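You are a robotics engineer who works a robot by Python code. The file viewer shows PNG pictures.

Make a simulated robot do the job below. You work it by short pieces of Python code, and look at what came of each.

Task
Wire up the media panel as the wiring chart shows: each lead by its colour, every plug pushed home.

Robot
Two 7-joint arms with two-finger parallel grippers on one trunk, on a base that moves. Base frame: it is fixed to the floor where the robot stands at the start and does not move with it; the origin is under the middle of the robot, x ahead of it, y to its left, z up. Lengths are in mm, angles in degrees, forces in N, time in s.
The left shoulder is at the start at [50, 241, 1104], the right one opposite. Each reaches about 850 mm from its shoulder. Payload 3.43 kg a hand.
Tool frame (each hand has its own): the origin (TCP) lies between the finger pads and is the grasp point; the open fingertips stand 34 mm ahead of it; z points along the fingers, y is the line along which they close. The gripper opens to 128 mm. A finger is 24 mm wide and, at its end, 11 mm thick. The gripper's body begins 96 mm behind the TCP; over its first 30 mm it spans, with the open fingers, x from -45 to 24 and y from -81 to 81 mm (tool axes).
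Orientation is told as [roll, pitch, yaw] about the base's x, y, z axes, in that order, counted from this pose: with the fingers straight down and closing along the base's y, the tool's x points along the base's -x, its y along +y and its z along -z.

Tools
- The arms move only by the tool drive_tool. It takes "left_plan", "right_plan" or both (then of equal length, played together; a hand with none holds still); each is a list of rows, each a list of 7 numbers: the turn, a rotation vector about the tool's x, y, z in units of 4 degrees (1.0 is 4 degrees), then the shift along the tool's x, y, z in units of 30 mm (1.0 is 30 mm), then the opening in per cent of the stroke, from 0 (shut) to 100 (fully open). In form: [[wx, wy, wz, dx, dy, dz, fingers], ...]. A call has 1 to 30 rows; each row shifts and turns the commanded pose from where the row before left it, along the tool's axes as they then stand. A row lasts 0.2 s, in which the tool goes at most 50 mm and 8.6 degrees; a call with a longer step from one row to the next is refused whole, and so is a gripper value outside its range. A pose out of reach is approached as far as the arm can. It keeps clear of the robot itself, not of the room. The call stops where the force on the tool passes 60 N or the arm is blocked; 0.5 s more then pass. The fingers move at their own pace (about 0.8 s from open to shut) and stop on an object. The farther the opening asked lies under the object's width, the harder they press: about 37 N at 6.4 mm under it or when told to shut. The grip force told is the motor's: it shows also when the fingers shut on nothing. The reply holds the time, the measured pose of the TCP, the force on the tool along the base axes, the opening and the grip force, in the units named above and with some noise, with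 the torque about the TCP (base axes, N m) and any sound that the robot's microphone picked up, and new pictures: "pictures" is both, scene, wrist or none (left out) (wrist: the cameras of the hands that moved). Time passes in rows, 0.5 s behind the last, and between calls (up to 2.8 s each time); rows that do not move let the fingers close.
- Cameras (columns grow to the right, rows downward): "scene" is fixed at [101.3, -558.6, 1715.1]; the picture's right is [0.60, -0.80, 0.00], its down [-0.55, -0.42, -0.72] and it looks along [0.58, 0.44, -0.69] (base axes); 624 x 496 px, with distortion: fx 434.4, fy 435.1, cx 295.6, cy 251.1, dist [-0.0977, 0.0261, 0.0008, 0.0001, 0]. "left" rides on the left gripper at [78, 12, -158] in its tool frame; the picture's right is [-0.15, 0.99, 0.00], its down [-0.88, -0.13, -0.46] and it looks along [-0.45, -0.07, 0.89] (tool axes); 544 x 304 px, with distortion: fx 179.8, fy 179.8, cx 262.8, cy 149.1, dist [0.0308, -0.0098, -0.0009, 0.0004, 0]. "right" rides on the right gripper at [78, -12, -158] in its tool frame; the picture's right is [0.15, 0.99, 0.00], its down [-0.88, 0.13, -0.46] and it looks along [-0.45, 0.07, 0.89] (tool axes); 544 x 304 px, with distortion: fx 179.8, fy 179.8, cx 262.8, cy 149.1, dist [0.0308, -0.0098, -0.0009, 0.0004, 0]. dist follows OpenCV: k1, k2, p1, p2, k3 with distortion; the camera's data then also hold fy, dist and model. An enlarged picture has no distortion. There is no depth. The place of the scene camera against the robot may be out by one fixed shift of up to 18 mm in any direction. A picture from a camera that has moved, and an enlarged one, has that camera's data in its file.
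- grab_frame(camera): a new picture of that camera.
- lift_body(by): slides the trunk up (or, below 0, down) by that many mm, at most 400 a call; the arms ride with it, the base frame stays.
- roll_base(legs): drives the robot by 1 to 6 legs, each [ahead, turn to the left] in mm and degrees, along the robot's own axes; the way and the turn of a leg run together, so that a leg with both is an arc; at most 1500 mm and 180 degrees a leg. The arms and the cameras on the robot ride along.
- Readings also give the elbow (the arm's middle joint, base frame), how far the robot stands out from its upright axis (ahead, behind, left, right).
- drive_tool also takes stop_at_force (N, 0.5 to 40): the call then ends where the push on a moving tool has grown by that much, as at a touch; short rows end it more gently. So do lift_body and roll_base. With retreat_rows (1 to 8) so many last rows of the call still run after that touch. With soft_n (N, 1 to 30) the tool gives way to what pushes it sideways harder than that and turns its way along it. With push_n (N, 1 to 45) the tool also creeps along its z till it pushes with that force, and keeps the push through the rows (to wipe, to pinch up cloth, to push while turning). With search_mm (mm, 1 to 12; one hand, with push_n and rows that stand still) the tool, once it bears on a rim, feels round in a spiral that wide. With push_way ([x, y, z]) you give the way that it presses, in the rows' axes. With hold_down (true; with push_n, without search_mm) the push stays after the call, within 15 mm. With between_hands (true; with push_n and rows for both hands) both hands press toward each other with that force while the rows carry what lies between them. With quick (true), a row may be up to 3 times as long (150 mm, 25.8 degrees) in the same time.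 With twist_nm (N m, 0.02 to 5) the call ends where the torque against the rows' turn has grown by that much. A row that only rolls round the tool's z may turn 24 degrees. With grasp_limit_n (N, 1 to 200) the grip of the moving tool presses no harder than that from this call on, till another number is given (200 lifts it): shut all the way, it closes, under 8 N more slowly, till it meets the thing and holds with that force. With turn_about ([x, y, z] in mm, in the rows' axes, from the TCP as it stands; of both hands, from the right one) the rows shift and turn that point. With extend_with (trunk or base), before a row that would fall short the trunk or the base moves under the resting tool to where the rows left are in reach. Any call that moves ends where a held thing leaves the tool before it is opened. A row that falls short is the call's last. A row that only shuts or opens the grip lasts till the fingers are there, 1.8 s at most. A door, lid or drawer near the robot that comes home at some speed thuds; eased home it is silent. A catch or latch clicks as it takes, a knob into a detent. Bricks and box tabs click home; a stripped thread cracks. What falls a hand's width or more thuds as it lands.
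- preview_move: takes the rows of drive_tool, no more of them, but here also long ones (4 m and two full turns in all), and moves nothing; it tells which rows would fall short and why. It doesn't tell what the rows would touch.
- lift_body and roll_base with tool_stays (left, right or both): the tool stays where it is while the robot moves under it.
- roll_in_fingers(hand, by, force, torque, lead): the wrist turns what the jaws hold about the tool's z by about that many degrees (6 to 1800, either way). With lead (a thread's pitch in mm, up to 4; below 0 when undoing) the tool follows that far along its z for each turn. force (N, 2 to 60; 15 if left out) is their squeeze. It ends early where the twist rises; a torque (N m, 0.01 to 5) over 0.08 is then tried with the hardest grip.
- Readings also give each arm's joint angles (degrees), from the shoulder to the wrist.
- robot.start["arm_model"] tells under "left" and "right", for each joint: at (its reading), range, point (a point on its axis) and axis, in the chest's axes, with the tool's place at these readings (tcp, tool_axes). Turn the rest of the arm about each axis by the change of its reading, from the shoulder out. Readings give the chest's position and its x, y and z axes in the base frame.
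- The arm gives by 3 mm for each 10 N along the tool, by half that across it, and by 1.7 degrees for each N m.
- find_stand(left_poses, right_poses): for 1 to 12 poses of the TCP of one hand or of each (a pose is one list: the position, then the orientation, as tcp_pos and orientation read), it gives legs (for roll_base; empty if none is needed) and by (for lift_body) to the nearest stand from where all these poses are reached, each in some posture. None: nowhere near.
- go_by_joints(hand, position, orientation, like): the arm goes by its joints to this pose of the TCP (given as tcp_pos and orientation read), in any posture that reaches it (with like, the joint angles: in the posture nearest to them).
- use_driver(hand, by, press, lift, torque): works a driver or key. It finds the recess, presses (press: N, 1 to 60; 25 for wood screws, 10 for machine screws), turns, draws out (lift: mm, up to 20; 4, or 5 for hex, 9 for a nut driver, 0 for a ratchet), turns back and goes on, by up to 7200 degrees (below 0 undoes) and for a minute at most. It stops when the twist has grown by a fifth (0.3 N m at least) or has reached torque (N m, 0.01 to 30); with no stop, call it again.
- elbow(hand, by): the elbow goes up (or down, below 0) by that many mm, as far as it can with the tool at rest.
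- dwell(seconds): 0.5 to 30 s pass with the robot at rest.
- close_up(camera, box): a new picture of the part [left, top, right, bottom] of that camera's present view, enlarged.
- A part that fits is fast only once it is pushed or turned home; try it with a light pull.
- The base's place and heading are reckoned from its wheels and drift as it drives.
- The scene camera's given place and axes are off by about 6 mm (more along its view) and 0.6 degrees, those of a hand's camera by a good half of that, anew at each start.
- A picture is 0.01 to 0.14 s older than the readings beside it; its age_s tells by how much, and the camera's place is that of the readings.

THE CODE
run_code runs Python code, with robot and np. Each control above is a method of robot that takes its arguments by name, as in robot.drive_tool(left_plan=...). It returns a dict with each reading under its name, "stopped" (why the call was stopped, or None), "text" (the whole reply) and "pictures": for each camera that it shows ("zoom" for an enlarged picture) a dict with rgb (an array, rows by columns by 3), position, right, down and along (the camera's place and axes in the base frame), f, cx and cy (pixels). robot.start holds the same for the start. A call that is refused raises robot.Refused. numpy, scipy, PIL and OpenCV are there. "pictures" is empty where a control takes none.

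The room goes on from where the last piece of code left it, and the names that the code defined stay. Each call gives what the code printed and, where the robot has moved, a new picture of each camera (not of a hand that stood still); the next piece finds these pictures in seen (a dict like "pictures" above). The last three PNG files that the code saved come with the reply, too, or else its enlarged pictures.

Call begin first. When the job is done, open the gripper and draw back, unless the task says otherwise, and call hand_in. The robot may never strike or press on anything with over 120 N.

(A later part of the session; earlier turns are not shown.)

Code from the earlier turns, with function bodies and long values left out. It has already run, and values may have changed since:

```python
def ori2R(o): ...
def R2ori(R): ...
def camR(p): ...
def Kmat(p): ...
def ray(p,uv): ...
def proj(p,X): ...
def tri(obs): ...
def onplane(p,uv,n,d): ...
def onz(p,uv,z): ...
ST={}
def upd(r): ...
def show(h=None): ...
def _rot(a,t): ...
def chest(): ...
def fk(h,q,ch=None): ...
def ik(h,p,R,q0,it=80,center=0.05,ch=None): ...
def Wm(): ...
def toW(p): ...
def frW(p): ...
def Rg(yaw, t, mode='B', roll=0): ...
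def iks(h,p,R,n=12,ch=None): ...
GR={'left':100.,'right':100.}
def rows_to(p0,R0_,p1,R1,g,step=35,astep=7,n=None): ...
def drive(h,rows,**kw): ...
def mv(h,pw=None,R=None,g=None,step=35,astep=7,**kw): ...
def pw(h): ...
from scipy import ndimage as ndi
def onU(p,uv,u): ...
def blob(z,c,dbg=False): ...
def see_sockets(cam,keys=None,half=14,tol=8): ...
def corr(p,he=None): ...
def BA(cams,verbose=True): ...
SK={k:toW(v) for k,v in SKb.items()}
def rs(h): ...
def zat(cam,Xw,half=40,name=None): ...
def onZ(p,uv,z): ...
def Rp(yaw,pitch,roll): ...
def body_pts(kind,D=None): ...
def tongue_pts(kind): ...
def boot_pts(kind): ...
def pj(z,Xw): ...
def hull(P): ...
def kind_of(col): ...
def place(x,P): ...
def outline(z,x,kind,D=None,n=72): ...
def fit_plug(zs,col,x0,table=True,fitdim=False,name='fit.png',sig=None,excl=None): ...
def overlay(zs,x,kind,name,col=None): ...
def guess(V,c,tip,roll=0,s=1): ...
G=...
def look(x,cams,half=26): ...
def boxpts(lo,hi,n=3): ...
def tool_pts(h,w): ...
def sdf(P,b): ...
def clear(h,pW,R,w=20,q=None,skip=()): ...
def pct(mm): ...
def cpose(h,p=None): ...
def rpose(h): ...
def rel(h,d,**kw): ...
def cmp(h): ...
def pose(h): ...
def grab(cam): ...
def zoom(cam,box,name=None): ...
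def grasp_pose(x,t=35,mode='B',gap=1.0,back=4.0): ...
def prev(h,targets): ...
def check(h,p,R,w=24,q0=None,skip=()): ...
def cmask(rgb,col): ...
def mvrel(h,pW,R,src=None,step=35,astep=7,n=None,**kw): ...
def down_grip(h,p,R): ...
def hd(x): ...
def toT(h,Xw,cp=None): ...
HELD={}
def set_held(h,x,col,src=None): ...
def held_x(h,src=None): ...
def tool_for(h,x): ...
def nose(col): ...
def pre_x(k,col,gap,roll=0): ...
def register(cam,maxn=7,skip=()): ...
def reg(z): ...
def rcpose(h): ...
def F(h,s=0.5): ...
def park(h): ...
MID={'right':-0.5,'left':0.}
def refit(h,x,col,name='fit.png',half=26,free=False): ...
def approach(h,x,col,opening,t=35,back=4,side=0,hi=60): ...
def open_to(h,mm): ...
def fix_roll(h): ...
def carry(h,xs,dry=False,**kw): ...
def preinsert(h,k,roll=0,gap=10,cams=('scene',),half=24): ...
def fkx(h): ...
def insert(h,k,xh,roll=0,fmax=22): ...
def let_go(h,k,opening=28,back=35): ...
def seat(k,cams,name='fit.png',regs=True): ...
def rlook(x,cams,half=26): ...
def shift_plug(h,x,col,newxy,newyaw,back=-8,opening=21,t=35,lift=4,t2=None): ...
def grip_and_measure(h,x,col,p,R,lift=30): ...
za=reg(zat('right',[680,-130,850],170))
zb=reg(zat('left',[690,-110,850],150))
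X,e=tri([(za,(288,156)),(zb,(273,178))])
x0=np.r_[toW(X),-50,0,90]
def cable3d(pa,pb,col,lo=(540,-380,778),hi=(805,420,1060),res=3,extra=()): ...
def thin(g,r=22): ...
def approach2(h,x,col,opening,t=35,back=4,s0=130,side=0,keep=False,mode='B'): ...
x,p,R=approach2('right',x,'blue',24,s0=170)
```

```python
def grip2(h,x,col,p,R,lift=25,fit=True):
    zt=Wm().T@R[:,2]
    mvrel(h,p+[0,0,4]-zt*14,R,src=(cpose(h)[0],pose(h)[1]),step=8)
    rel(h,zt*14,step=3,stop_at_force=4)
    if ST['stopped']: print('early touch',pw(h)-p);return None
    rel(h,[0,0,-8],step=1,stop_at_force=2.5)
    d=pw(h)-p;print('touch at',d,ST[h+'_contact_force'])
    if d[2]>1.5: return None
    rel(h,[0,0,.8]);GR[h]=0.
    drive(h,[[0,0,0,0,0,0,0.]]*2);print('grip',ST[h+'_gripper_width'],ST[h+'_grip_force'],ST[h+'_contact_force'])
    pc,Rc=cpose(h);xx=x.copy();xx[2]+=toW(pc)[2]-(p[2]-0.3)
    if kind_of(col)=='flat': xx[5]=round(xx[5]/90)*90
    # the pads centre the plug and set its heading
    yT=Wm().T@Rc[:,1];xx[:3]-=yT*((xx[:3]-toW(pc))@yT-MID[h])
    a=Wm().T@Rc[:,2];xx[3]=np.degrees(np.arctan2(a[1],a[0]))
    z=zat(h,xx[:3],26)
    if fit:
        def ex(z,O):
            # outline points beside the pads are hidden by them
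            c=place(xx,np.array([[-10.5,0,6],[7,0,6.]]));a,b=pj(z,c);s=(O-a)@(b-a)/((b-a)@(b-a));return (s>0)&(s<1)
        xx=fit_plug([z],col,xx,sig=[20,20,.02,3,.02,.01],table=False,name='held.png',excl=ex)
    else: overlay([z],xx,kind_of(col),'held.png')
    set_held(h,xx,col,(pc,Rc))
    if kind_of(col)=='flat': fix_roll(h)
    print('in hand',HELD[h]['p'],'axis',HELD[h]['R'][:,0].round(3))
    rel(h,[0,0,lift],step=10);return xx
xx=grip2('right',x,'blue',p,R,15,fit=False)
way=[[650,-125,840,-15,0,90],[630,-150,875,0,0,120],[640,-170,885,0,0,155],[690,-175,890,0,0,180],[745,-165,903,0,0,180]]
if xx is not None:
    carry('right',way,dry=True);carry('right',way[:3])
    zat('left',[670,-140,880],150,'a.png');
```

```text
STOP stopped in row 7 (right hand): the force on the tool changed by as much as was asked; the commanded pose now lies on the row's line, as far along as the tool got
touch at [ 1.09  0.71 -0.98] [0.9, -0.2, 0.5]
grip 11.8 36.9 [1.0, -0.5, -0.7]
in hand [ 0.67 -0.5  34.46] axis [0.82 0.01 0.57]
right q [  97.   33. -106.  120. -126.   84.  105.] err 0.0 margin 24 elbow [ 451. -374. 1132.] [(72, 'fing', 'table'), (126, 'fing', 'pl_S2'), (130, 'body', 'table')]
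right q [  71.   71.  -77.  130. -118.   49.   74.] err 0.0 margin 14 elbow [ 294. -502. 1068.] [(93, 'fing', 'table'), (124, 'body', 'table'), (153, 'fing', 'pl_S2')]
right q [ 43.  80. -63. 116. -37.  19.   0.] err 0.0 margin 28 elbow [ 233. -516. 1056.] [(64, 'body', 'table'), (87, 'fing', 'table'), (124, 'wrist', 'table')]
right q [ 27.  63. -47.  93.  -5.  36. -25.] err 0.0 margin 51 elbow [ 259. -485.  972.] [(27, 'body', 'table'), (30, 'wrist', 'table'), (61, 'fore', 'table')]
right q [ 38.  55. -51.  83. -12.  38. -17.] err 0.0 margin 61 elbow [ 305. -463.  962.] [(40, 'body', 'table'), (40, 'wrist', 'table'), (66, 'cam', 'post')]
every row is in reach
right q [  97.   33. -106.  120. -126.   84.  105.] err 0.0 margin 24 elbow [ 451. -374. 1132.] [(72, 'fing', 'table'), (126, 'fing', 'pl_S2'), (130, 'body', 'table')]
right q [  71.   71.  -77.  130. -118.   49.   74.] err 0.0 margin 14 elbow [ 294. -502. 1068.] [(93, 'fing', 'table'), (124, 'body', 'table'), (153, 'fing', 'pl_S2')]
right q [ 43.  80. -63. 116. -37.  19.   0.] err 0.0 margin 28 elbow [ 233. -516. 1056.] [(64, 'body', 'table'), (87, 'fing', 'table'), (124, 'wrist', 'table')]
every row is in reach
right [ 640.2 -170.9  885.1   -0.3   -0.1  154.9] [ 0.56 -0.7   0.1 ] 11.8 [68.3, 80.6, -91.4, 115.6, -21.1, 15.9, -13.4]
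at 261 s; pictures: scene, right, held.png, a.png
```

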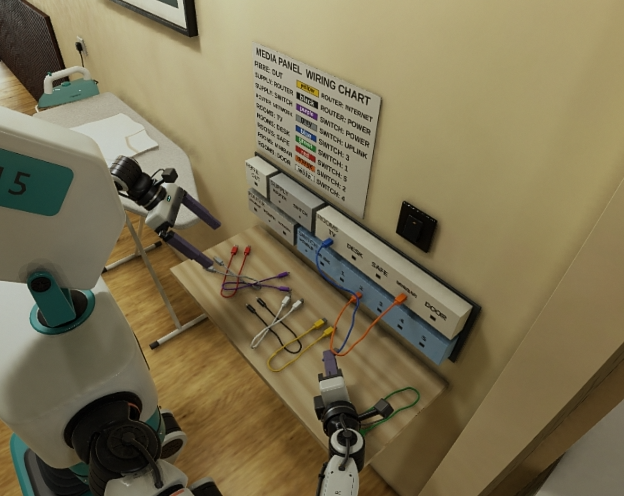

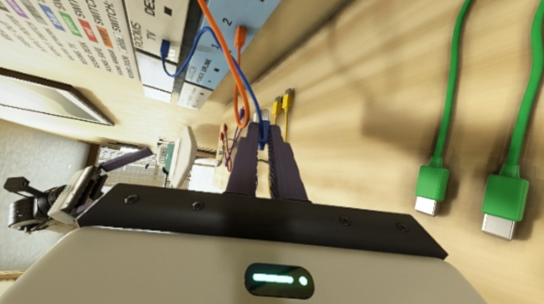

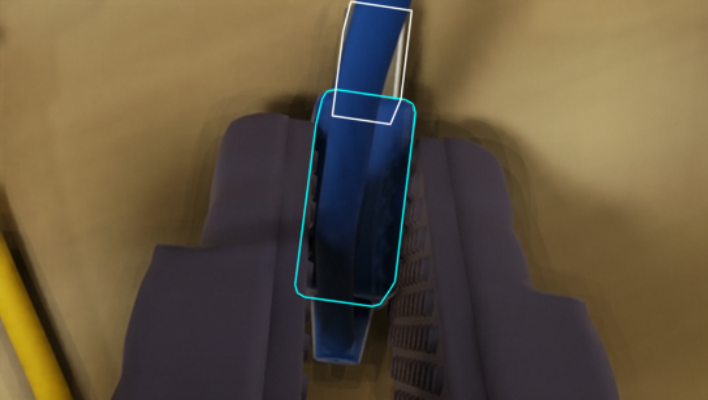

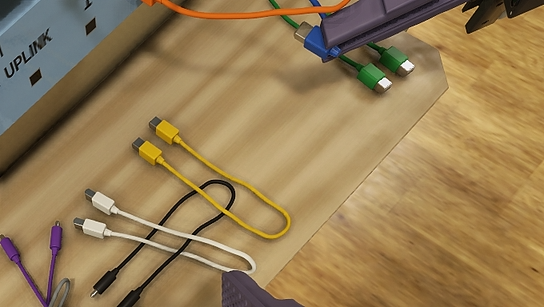

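```python
mv('left',[660,60,1050],Rg(-45,45,'B'))
carry('right',way[3:4]);zat('left',[730,-150,900],110,'a.png');
carry('right',way[4:5]);zat('left',[760,-150,900],90,'b.png');zat('scene',[740,-150,900],110,'c.png');
```

```text
right q [ 41.  67. -67.  93.  12.  37. -38.] err 0.0 margin 51 elbow [ 274. -493. 1004.] [(27, 'body', 'table'), (30, 'wrist', 'table'), (61, 'fore', 'table')]
every row is in reach
right [ 688.9 -175.3  889.7   -0.5    0.2 -180. ] [-1.11 -0.54  0.  ] 11.8 [43.9, 67.4, -71.6, 93.7, 16.5, 36.9, -42.2]
right q [ 48.  58. -68.  83.   4.  37. -29.] err 0.0 margin 61 elbow [ 316. -472.  993.] [(40, 'body', 'table'), (40, 'wrist', 'table'), (66, 'cam', 'post')]
every row is in reach
right [ 745.5 -164.4  902.1    0.3   -0.4 -179.9] [-0.6  -0.54 -0.1 ] 11.8 [53.2, 59.1, -74.9, 82.9, 9.5, 37.7, -31.6]
at 265 s; pictures: scene, right, left, a.png, b.png, c.png
```

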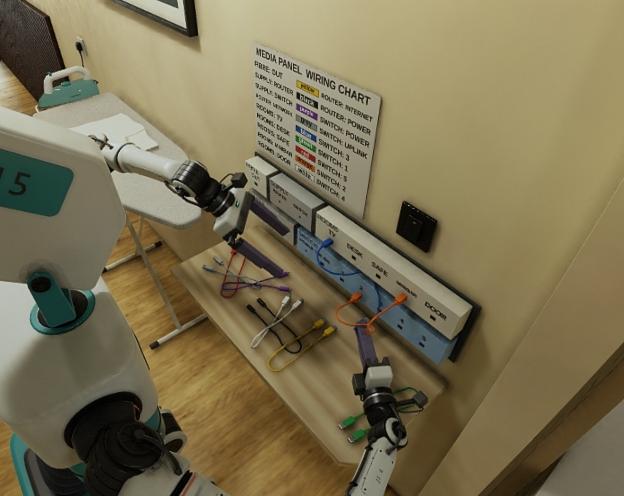

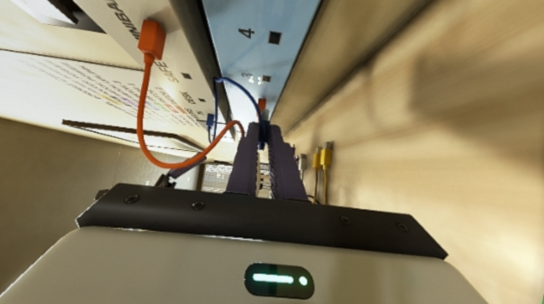

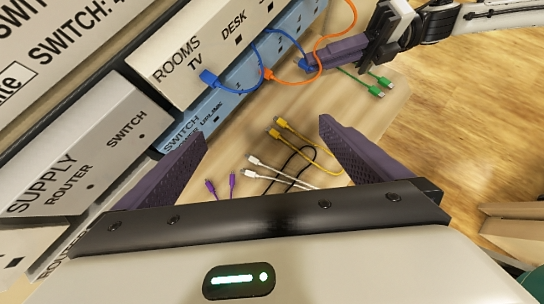

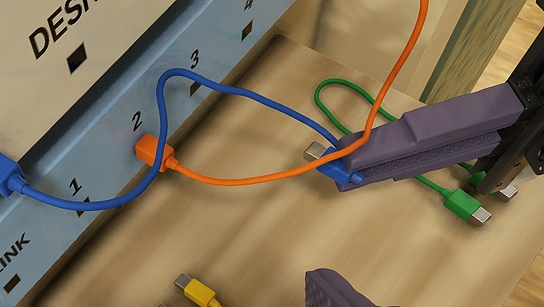

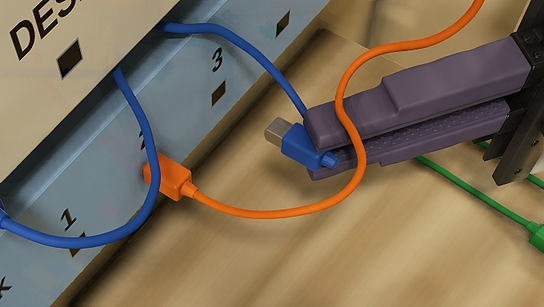

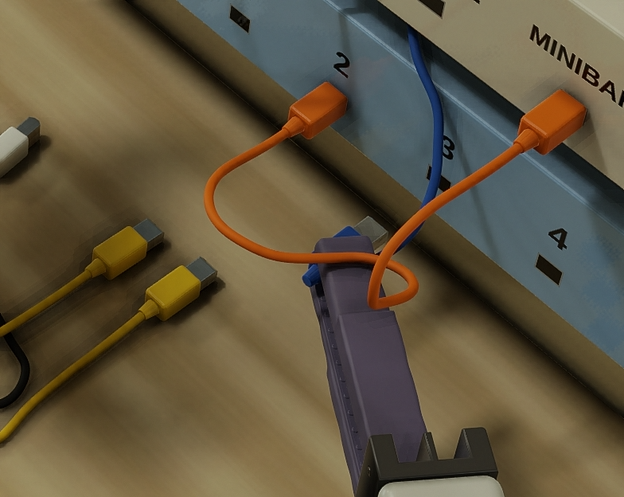

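```python
xh=held_x('right');b=place(xh,np.array([[-15,0,0.]]))[0]
zat('left',b,22,'a.png');zat('right',b,30,'b.png');zat('scene',b,25,'c.png');print(F('right',1))
```

```text
[-0.28 -0.3  -0.4 ]
at 266 s; pictures: scene, a.png, b.png, c.png
```

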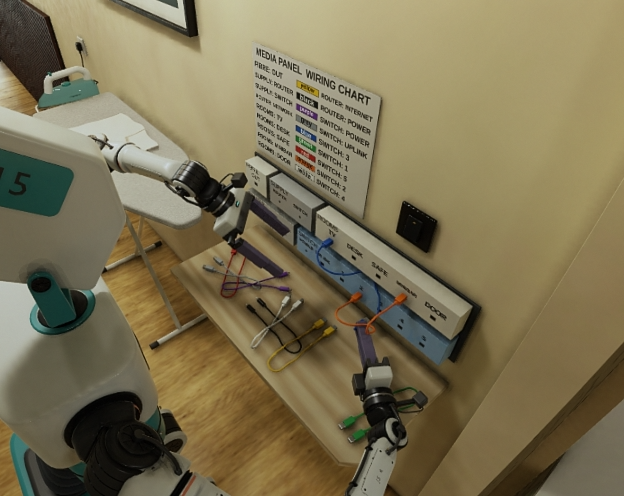

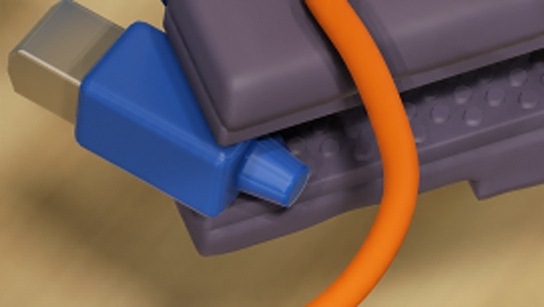

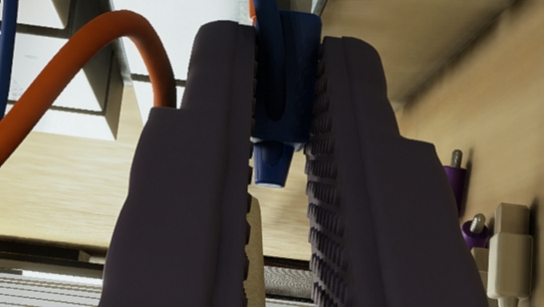

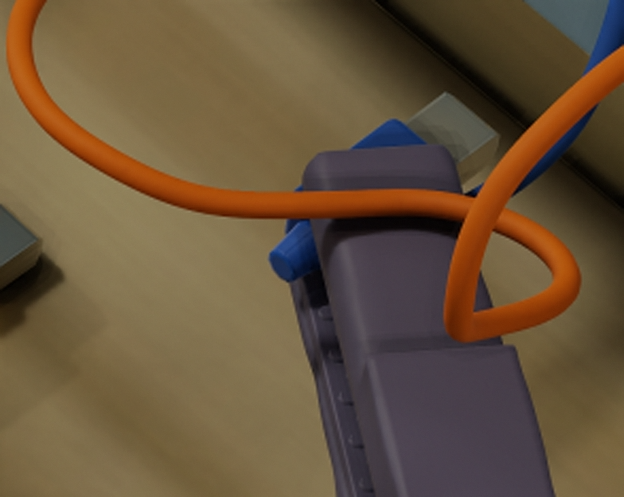

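```python
xh,zs=preinsert('right','S3',180,cams=('left','scene'),half=34)
print(F('right',1))
zat('left',[760,-110,930],110,'a.png');
```

```text
right q [ 52.  53. -69.  75.   1.  40. -25.] err 0.0 margin 69 elbow [ 340. -457.  988.] [(39, 'fing', 'panel'), (42, 'body', 'table'), (42, 'wrist', 'table')]
reg right ['S4', 'S3', 'SAFE', 'DESK'] [ 0.32 -0.06 -0.71  0.01  0.05  0.05] res 0.09
held rel [ -9.8  -1.6  -0.9  -0.    0.1 179.7]
reg left ['SS', 'SR', 'DESK', 'UP', 'S3', 'S4'] [-0.09 -0.66 -0.25 -0.02  0.02 -0.07] res 0.04
[-0.18 -0.21 -0.37]
at 269 s; pictures: scene, right, fit.png, a.png
```

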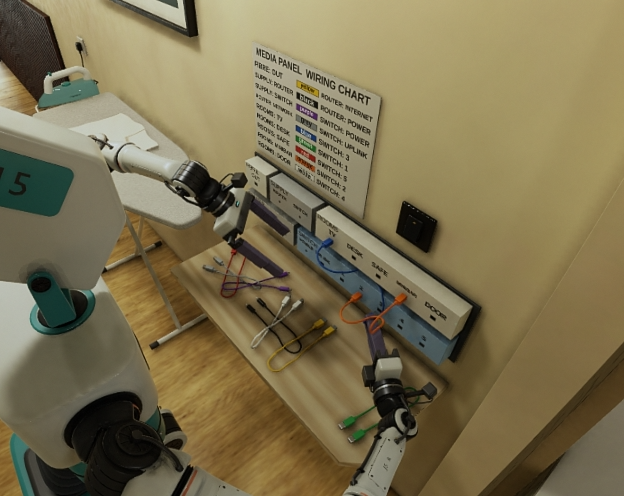

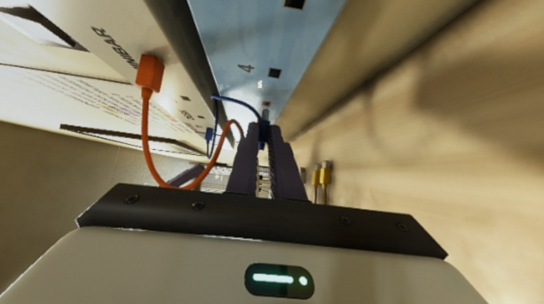

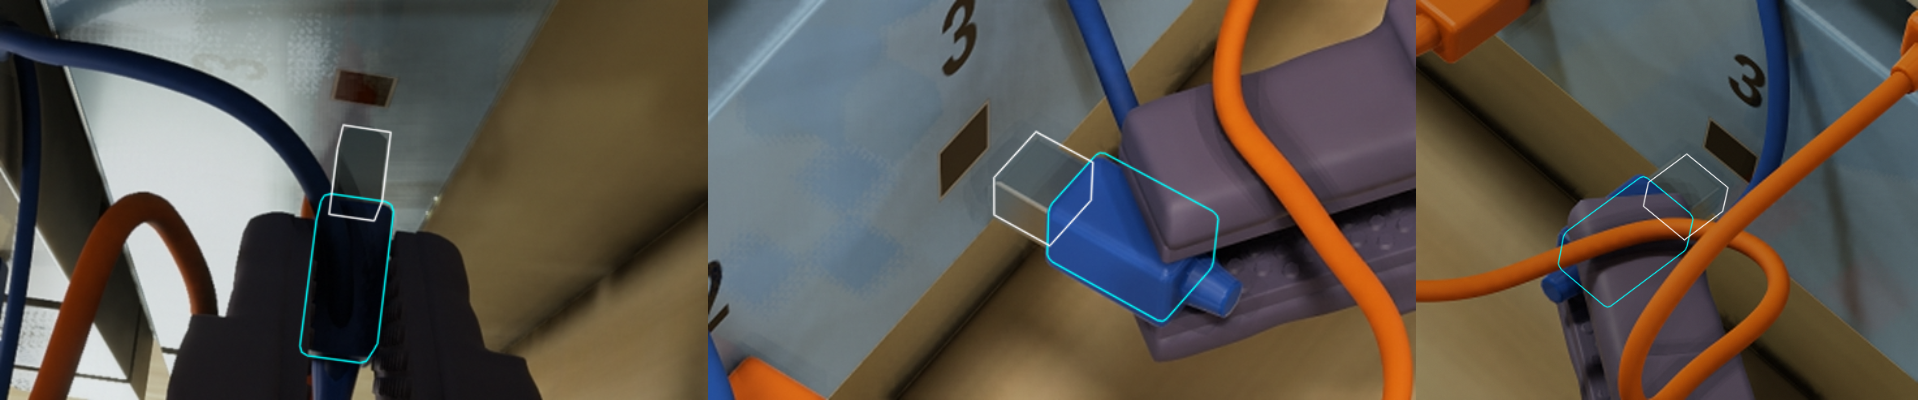

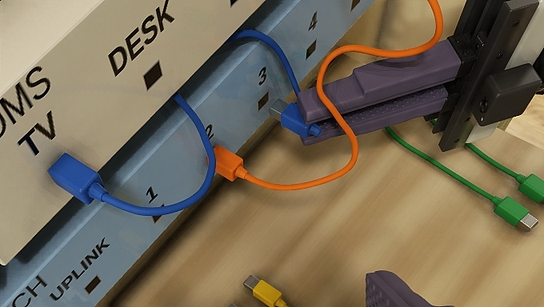

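```python
ok=insert('right','S3',xh,180,fmax=20)
zat('right',SK['S3']-[8,0,0],30,'a.png');zat('left',SK['S3']-[8,0,0],35,'b.png');zat('scene',SK['S3']-[8,0,0],60,'c.png');
```

```text
[(-2.0, 0.2, 0.2, -0.3), (-1.0, 0.1, -0.1, -0.5), (0.9, 0.5, -0.1, -0.8), (1.9, 2.4, -0.7, -0.2), (2.4, 3.2, -0.7, -1.1), (4.1, 3.3, -0.7, -0.9), (6.4, 4.8, -2.2, -0.8), (6.8, 6.7, -2.9, 0.1), (7.8, 9.3, -1.5, 1.2), (8.3, 11.2, -0.8, 0.7), (12.3, 8.5, -1.4, 0.9), (12.4, 12.0, -1.1, 0.9), (12.6, 17.5, -3.3, 1.1), (13.0, 20.2, -4.0, 0.4)]
home [12.96 -1.02 -1.12] 11.8
at 287 s; pictures: scene, right, a.png, b.png, c.png
```

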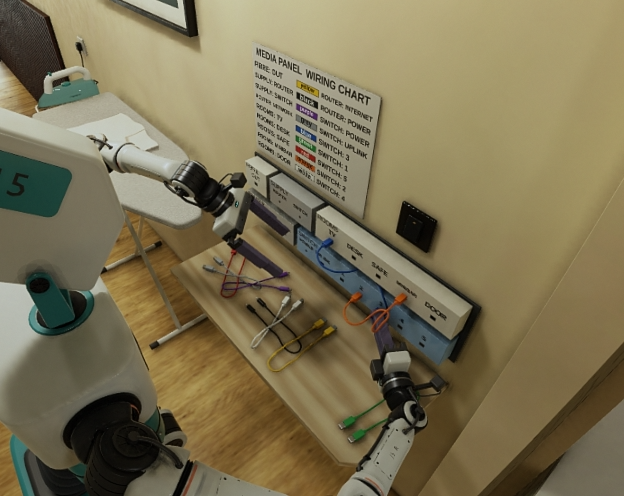

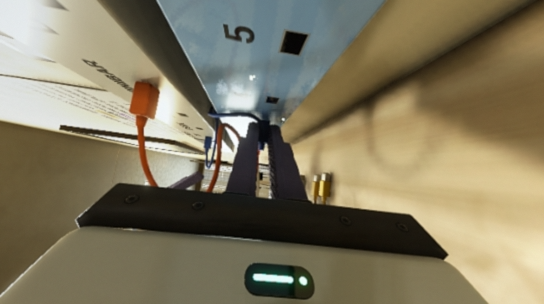

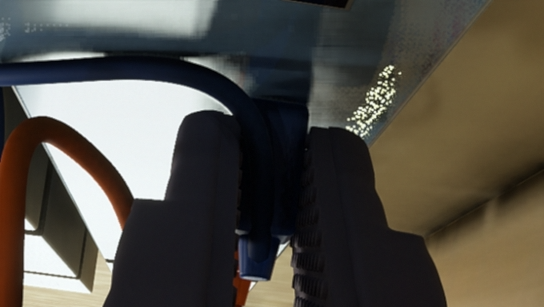

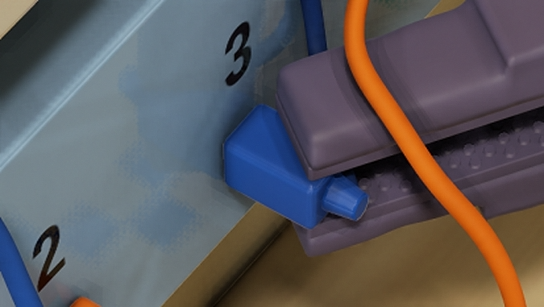

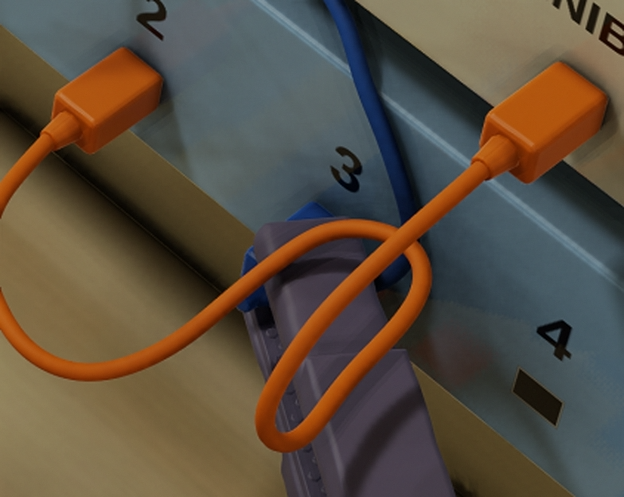

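```python
let_go('right','S3',opening=24,back=30)
seat('S3',['left','scene'])
zt=toW(pose('right')[1][:,2]);rel('right',-zt*30+[-40,0,0],step=10);rel('right',[-90,0,10],step=15)
print(F('right'));show('right')
zat('left',[760,-110,930],110,'a.png');zat('scene',[760,-110,930],130,'b.png');
```

```text
eased to [-2.61  1.36 -0.78]
reg left ['SS', 'SR', 'DESK', 'UP'] [-0.4  -2.28  0.31 -0.08  0.04 -0.06] res 0.02
blue x [ 797.3 -163.5  905.     1.6    1.7    0.4] low 898.6 med 0.18 inl 0.59 
S3 blue gap 0.23 side [0.3 0.4]
[-0.34  0.18  0.43]
right [550.5, -365.7, 915.7] [-89.9, 0.4, 132.8] F [0.0, 0.3, -0.5] w 23.6 g 0.0 q [38.3, 80.7, -68.3, 102.7, 19.7, 41.4, -43.1]
at 296 s; pictures: scene, right, fit.png, a.png, b.png
```

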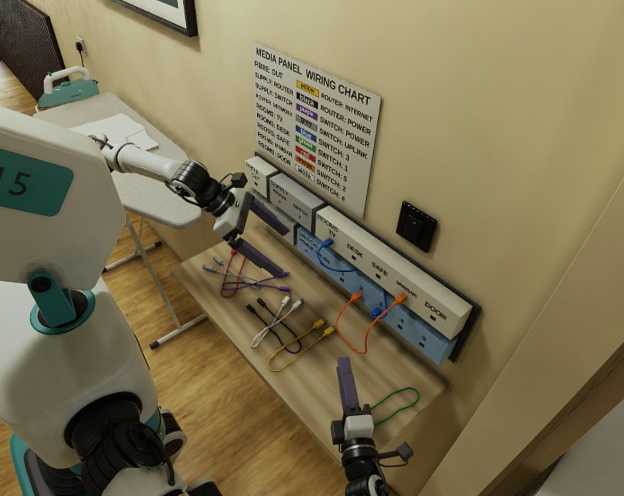

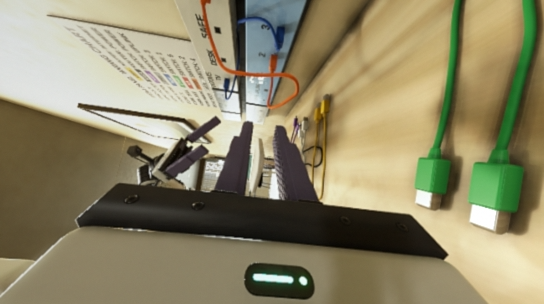

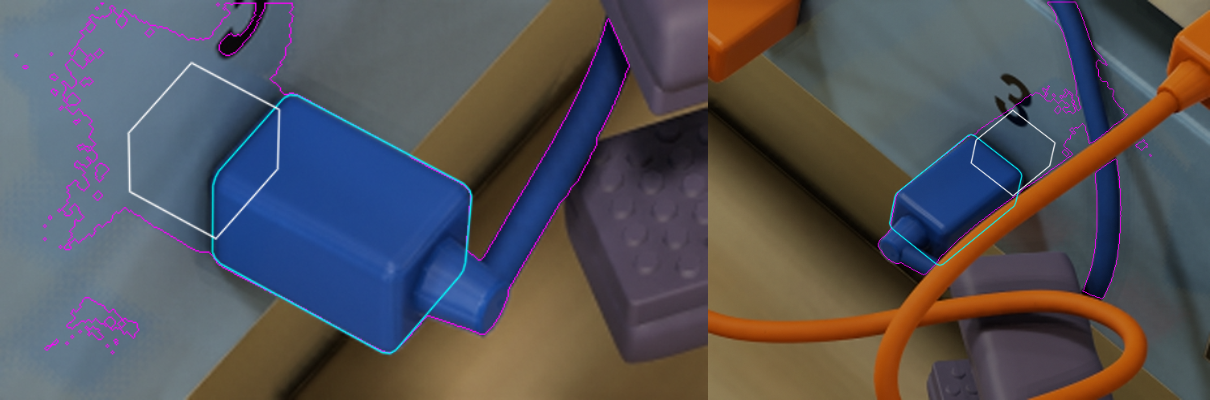

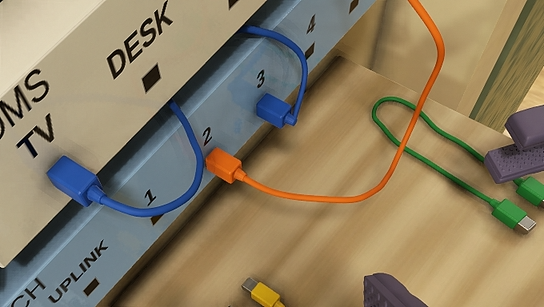

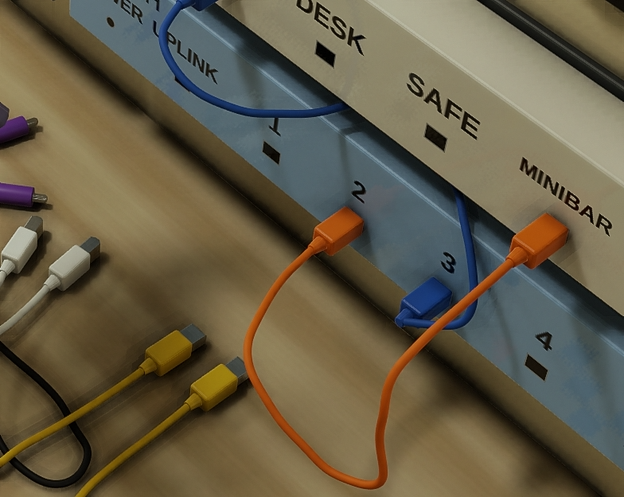

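```python
mv('right',[580,-250,1000],step=25)
mv('right',[570,-200,1030],Rg(0,35,'B'),step=25,astep=6)
mv('left',[600,230,1000],Rg(-30,35,'B'))
mv('right',[590,-10,960],Rg(0,35,'B'));show()
za=zat('right',[725,62,790],40,'a.png');zb=zat('left',[725,62,790],40,'b.png')
```

```text
!! off target by 3.1 mm 0.3 deg [91.0, 18.7, -81.7, 119.9, -119.8, 101.3, 93.7]
left [635.0, 99.7, 1000.0] [-0.2, 35.3, 137.6] F [0.1, 0.5, -0.3] w 128.1 g 0.0 q [112.4, 71.0, -95.5, 130.5, -93.8, 67.5, 34.7]
right [574.4, -130.8, 958.2] [0.3, 34.7, 168.2] F [0.4, -0.2, -0.3] w 23.6 g 0.1 q [91.0, 18.7, -81.7, 119.9, -119.8, 101.3, 93.7]
at 304 s; pictures: scene, right, left, a.png, b.png
```

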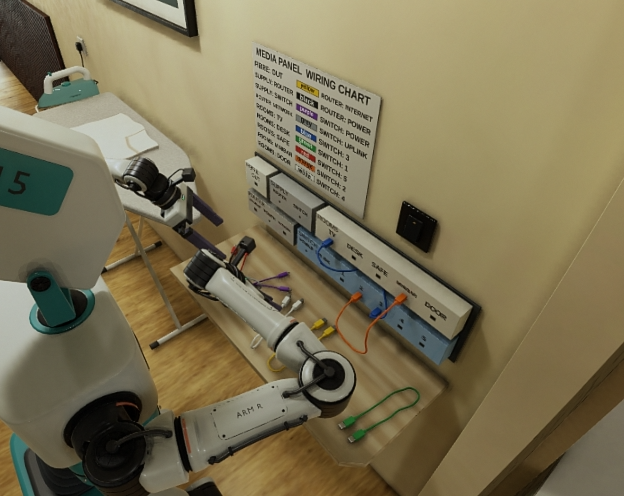

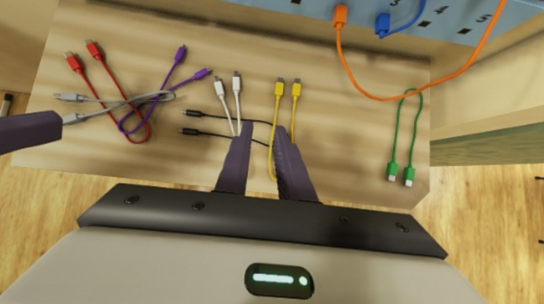

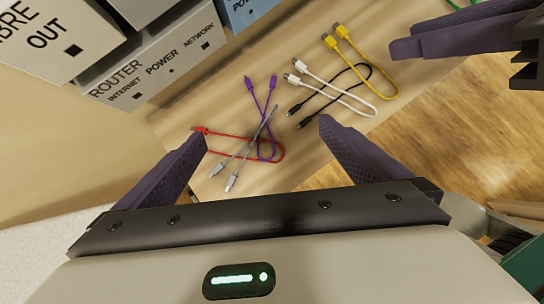

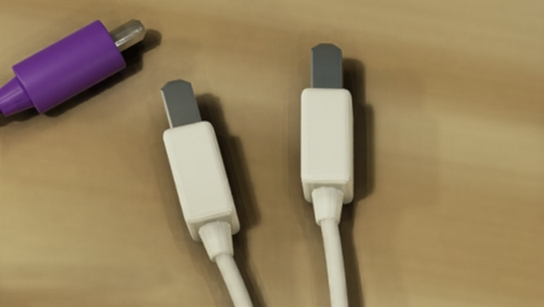

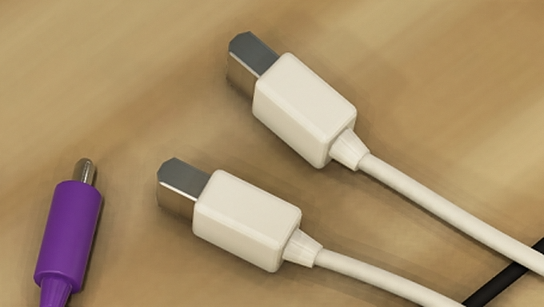

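```python
_cm2=cmask
def cmask(rgb,col):
    if col in('white','grey','blue'):
        f=ndi.gaussian_filter(rgb.astype(float),(0.8,0.8,0))+1;mx=f.max(2);sat=(mx-f.min(2))/mx
        if col=='blue': m=(f[...,2]>1.7*f[...,0])&(f[...,2]>1.3*f[...,1])
        else:
            warm=(f[...,0]-f[...,2])/mx;ts=np.percentile(warm,70)
            m=(warm<(.78 if col=='white' else .62)*ts)&(sat<.42)&(mx>(.8 if col=='white' else .3)*np.median(mx))
        return ndi.binary_closing(ndi.binary_opening(m,iterations=1),iterations=2)
    return _cm2(rgb,col)
mv('left',[580,300,1020],Rg(-30,35,'B'))
for k,x0,nm in(('w2',[728,49,788,6,0,90],'a.png'),('w1',[715,80,788,22,0,90],'b.png')):
    G[k]=fit_plug(look(np.array(x0),['right','left']),'white',x0,name=nm)
print(Rp(*G['w2'][3:]).T@(place(G['w1'],np.array([[12.6,0,6.],[-12.6,0,6]]))-G['w2'][:3]).T)
```

```text
white x [730.5  47.8 787.    7.8   0.8  85.8] low 779.0 med 0.08 inl 0.76 
white x [715.3  78.6 787.2  21.7  -0.4  86.1] low 779.3 med 0.14 inl 0.76 
[[  2.84 -21.61]
 [  2.67   2.71]
 [-29.65 -23.55]]
at 305 s; pictures: scene, left, a.png, b.png
```

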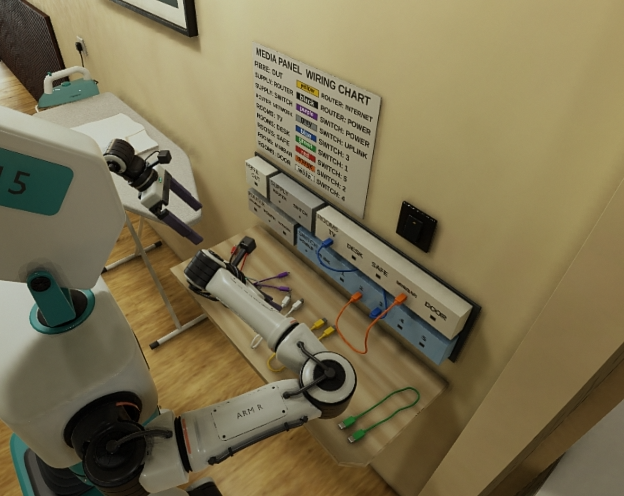

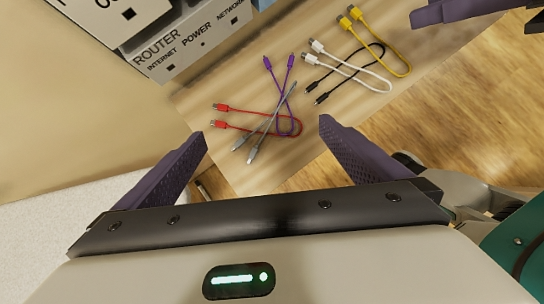

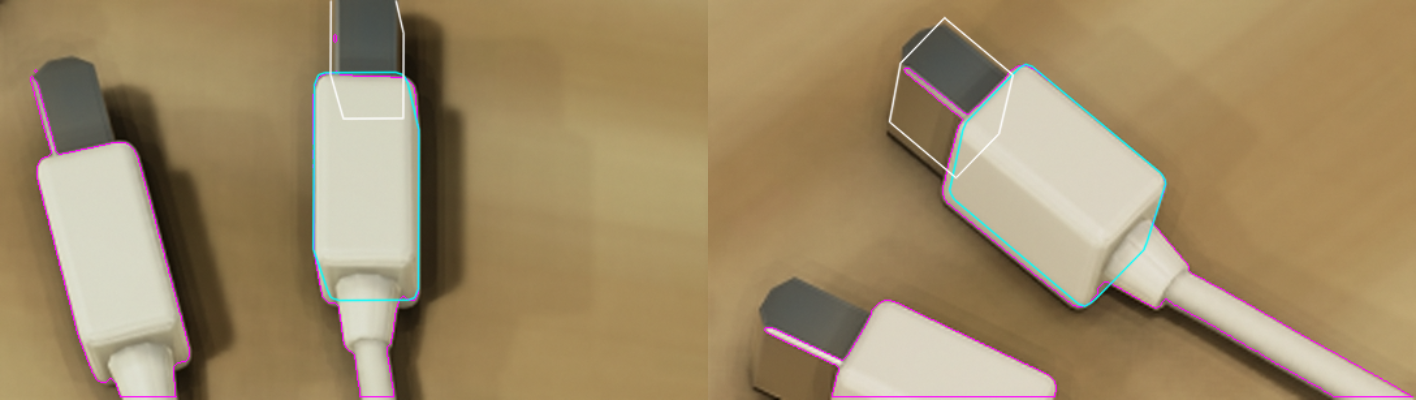

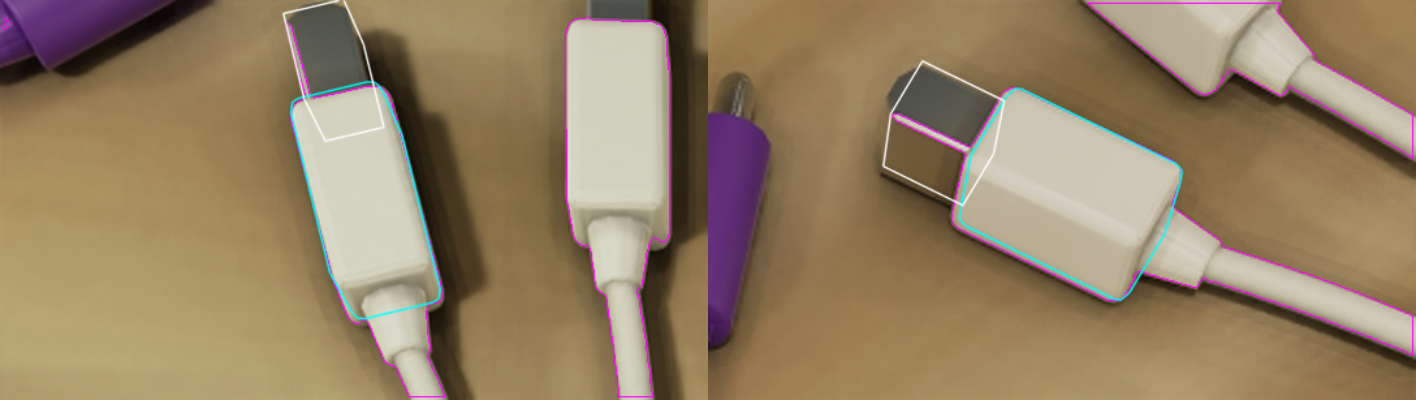

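```python
x=G['w2'].copy();x[2]=787.9;x[4]=0;x[5]=90
x,p,R=approach2('right',x,'white',18,s0=90)
xx=grip2('right',x,'white',p,R,20)
if xx is not None:
    carry('right',[[715,25,930,5,0,90]])
    zat('left',[660,30,830],130,'a.png');
```

```text
right q [  88.    9. -105.   88. -128.   66.   82.] err 0.0 margin 32 elbow [ 494. -252. 1088.] [(21, 'fing', 'table'), (62, 'cam', 'pl_TV'), (78, 'body', 'table')]
white x [730.1  47.8 787.9   8.3  -0.   95.4] low 780.0 med 0.04 inl 0.96 
white x [730.1  47.2 787.9   8.4  -0.   95.5] low 779.9 med 0.04 inl 0.95 
to go [ 0.2  0.  27.9] w 18.2 [80.9, 12.3, -92.5, 94.0, -133.3, 76.2, 76.9] [-0.57  0.29 -1.1 ]
STOP stopped in row 8 (right hand): the force on the tool changed by as much as was asked; the commanded pose now lies on the row's line, as far along as the tool got
touch at [ 0.77  0.73 -0.65] [-0.7, 0.3, -0.7]
grip 11.7 36.9 [-0.4, 0.8, 0.4]
white x [729.6  46.1 787.6   9.8  -0.   90. ] low 780.1 med 0.25 inl 0.64 
in hand [ 0.84 -0.14 34.47] axis [ 0.82 -0.03  0.57]
right q [ 107.   13. -100.   96. -109.   75.   82.] err 0.0 margin 36 elbow [ 481. -272. 1188.] [(75, 'fing', 'pl_TV'), (98, 'fing', 'panel'), (101, 'body', 'pl_TV')]
every row is in reach
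right [715.   24.2 929.3   5.3   0.1  90.1] [-0.35 -0.28 -0.5 ] 11.7 [91.0, 13.5, -82.8, 96.0, -122.0, 88.6, 75.3]
at 316 s; pictures: scene, right, fit.png, held.png, a.png
```

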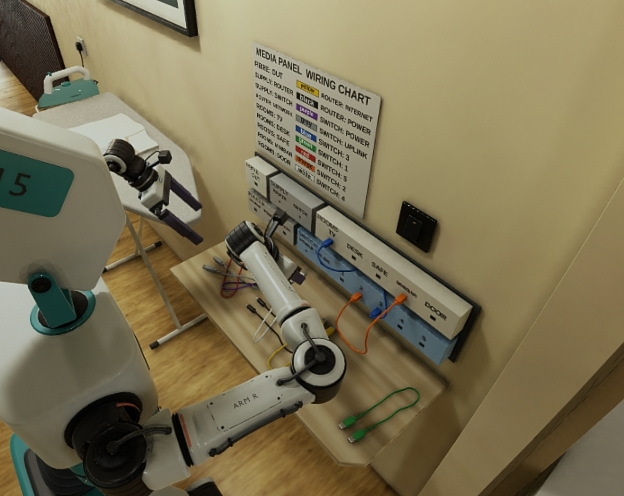

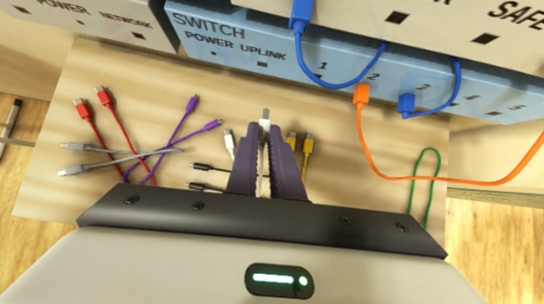

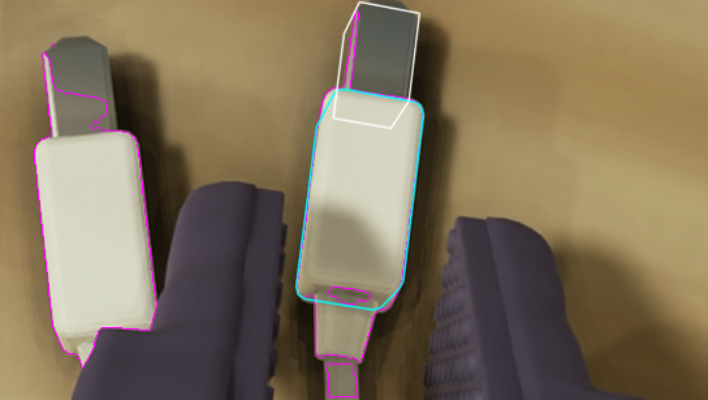

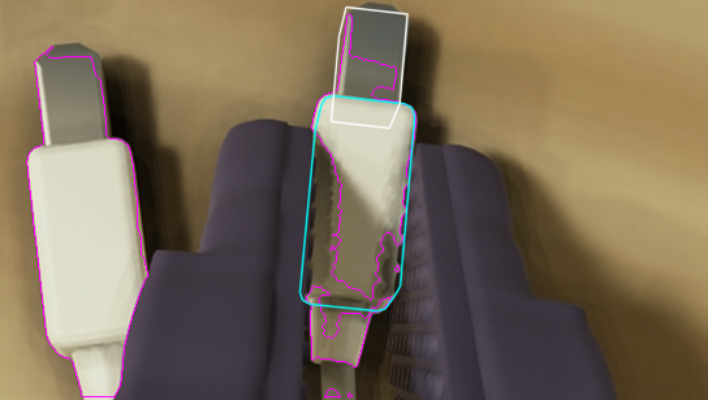

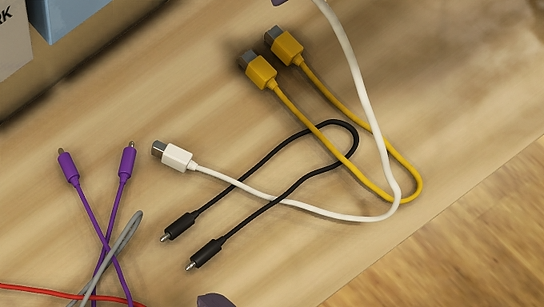

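```python
carry('right',[[715,10,1060,5,0,90]],step=12)
zat('left',[650,30,850],150,'a.png')
carry('right',[[715,0,1150,5,0,90]],step=10)
zat('left',[650,30,850],150,'b.png');
```

```text
right q [120.  14. -96.  89. -93.  80.  70.] err 0.0 margin 35 elbow [ 450. -278. 1257.] [(98, 'fing', 'panel'), (98, 'fing', 'pl_TV'), (136, 'fing', 'wall')]
every row is in reach
right [ 714.    11.2 1060.5    4.8    0.1   90.2] [ 0.02 -0.1  -0.3 ] 11.7 [103.0, 12.3, -73.4, 88.8, -110.8, 97.6, 67.3]
right q [128.  12. -93.  77. -85.  86.  60.] err 0.0 margin 29 elbow [ 427. -267. 1294.] [(136, 'fing', 'wall'), (141, 'fing', 'panel'), (151, 'cam', 'wall')]
every row is in reach
right [ 714.9    0.  1148.4    4.9   -0.3   89.8] [-0.25 -0.26  0.1 ] 11.7 [112.0, 9.5, -68.9, 76.9, -105.4, 102.7, 58.8]
at 321 s; pictures: scene, right, a.png, b.png
```

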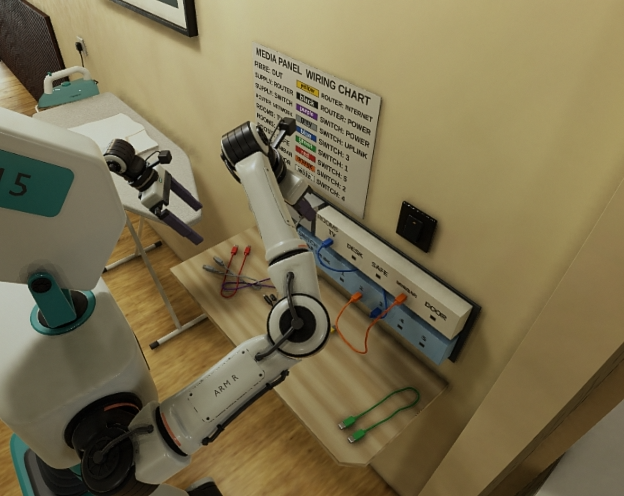

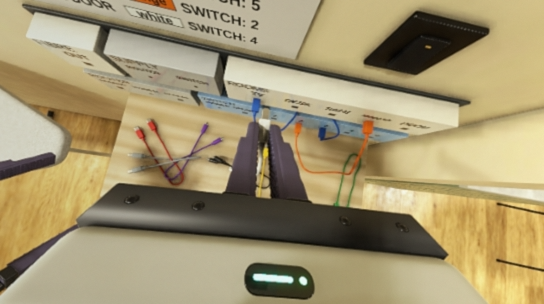

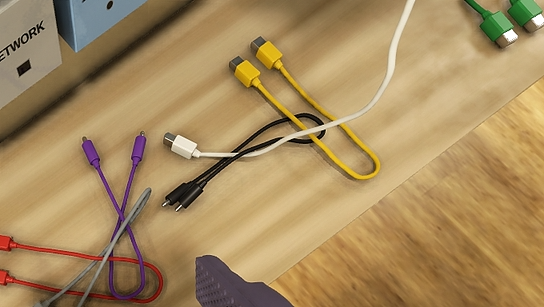

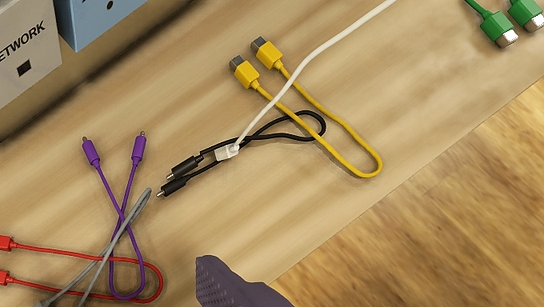

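```python
carry('right',[[700,-10,1205,0,0,90]],step=10)
robot.dwell(seconds=1)
za=zat('left',[660,30,900],190,'a.png');zb=zat('scene',[660,30,900],190,'b.png');zat('left',[660,60,810],50,'c.png');
```

```text
right q [135.   9. -94.  70. -80.  91.  60.] err 0.0 margin 24 elbow [ 406. -251. 1322.] [(152, 'fing', 'wall'), (166, 'cam', 'wall'), (189, 'body', 'wall')]
every row is in reach
right [ 700.6  -10.6 1205.1    0.1    0.    90.1] [ 0.85  1.3  -0.3 ] 11.7 [122.9, 8.1, -74.1, 69.5, -97.2, 103.6, 59.9]
at 327 s; pictures: scene, right, a.png, b.png, c.png
```

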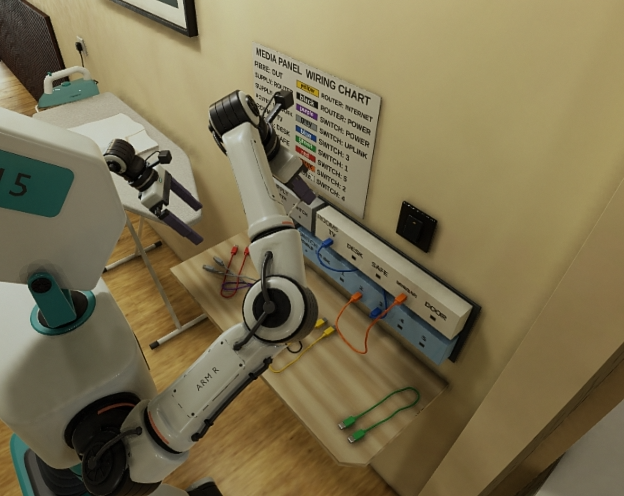

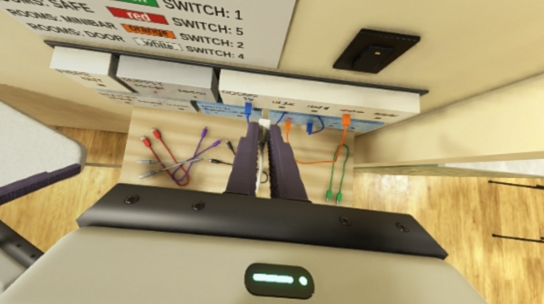

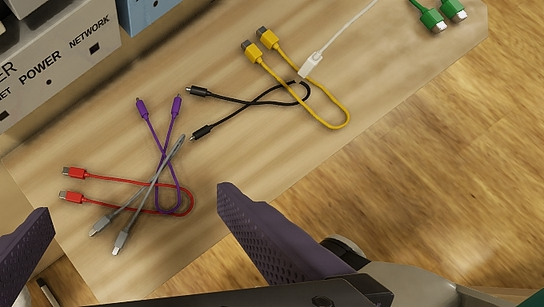

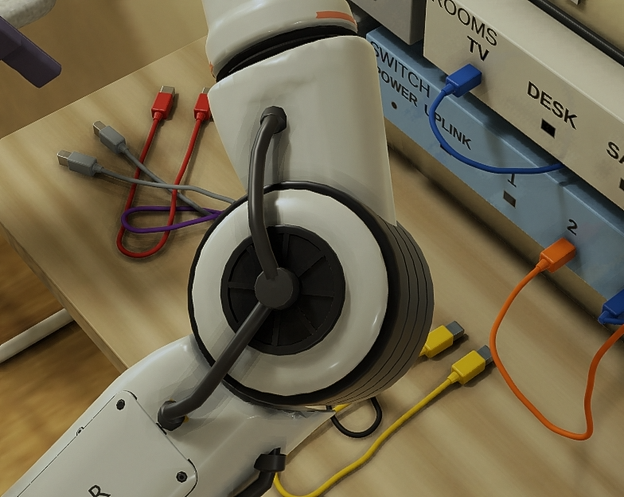

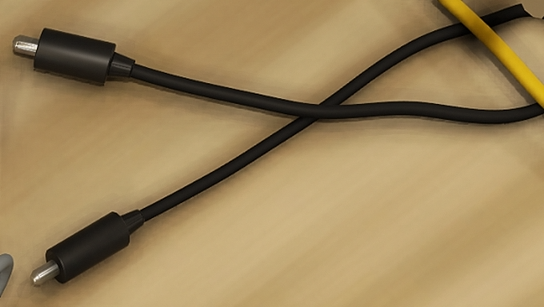

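```python
for k in('S4','DOOR'):
    for roll in(0,180):
        pi,Ri=tool_for('right',pre_x(k,'white',-12,roll));print(k,roll,Wm().T@Ri[:,2])
        for o in iks('right',frW(pi),Ri,8)[:2]: print('   ',o[0].round(),round(o[1]),o[2].round(),clear('right',pi,Ri,12,o[0]))
zr=corr(zoom('right',[330,60,544,250],'a.png'))
Sx=corr(grab('scene'))
for uv in[(412,496),(470,413),(545,300),(624,184)]:
    print(uv,[onZ(Sx,uv,z).round() for z in(800,1000,1200)],onU(Sx,uv,737).round())
zs_=corr(zoom('scene',[380,150,624,496],'b.png'))
```

```text
S4 0 [ 0.57 -0.82  0.02]
    [ 36. -10. -31.  64. 101.  86.  -8.] 13 [ 383. -156.  869.] [(10, 'fing', 'pl_S3'), (16, 'fing', 'panel'), (27, 'body', 'pl_S3')]
    [  90.   -4. -137.   64. -141.  106.   44.] 9 [ 498. -190. 1090.] [(10, 'fing', 'pl_S3'), (16, 'fing', 'panel'), (27, 'body', 'pl_S3')]
S4 180 [ 0.57  0.82 -0.02]
    [ 56.  52. -68.  60.  -4.  53. -17.] 58 [ 354. -450.  994.] [(-11, 'cam', 'post'), (16, 'fing', 'panel'), (35, 'wrist', 'post')]
    [ 40.  43. -33.  60. -37.  58.  -2.] 57 [ 345. -423.  937.] [(-11, 'cam', 'post'), (16, 'fing', 'panel'), (35, 'wrist', 'post')]
DOOR 0 [ 0.57 -0.82  0.02]
    [ 38.  -5. -22.  82. 105.  80. -28.] 18 [ 393. -183.  872.] [(10, 'fing', 'pl_MINI'), (16, 'fing', 'panel'), (19, 'body', 'pl_MINI')]
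    [ 38.  -5. -22.  82. -75. -80. 152.] 18 [ 393. -183.  872.] [(10, 'fing', 'pl_MINI'), (16, 'fing', 'panel'), (19, 'body', 'pl_MINI')]
DOOR 180 [ 0.57  0.82 -0.02]
    [ 66.  58. -68.  57. -10.  61.  -4.] 54 [ 348. -471. 1039.] [(-36, 'cam', 'post'), (7, 'body', 'post'), (16, 'fing', 'panel')]
    [ 55.  53. -43.  57. -28.  63.   5.] 52 [ 348. -459. 1004.] [(-36, 'cam', 'post'), (7, 'body', 'post'), (16, 'fing', 'panel')]
(412, 496) [array([ 583., -483.,  800.]), array([ 504., -494., 1000.]), array([ 426., -504., 1200.])] [ 737. -461.  406.]
(470, 413) [array([ 822., -456.,  800.]), array([ 692., -472., 1000.]), array([ 562., -489., 1200.])] [ 737. -467.  931.]
(545, 300) [array([1285., -404.,  800.]), array([1055., -432., 1000.]), array([ 825., -460., 1200.])] [ 737. -470. 1276.]
(624, 184) [array([2142., -328.,  800.]), array([1727., -373., 1000.]), array([1311., -417., 1200.])] [ 737. -478. 1477.]
at 327 s; pictures: a.png, b.png
```

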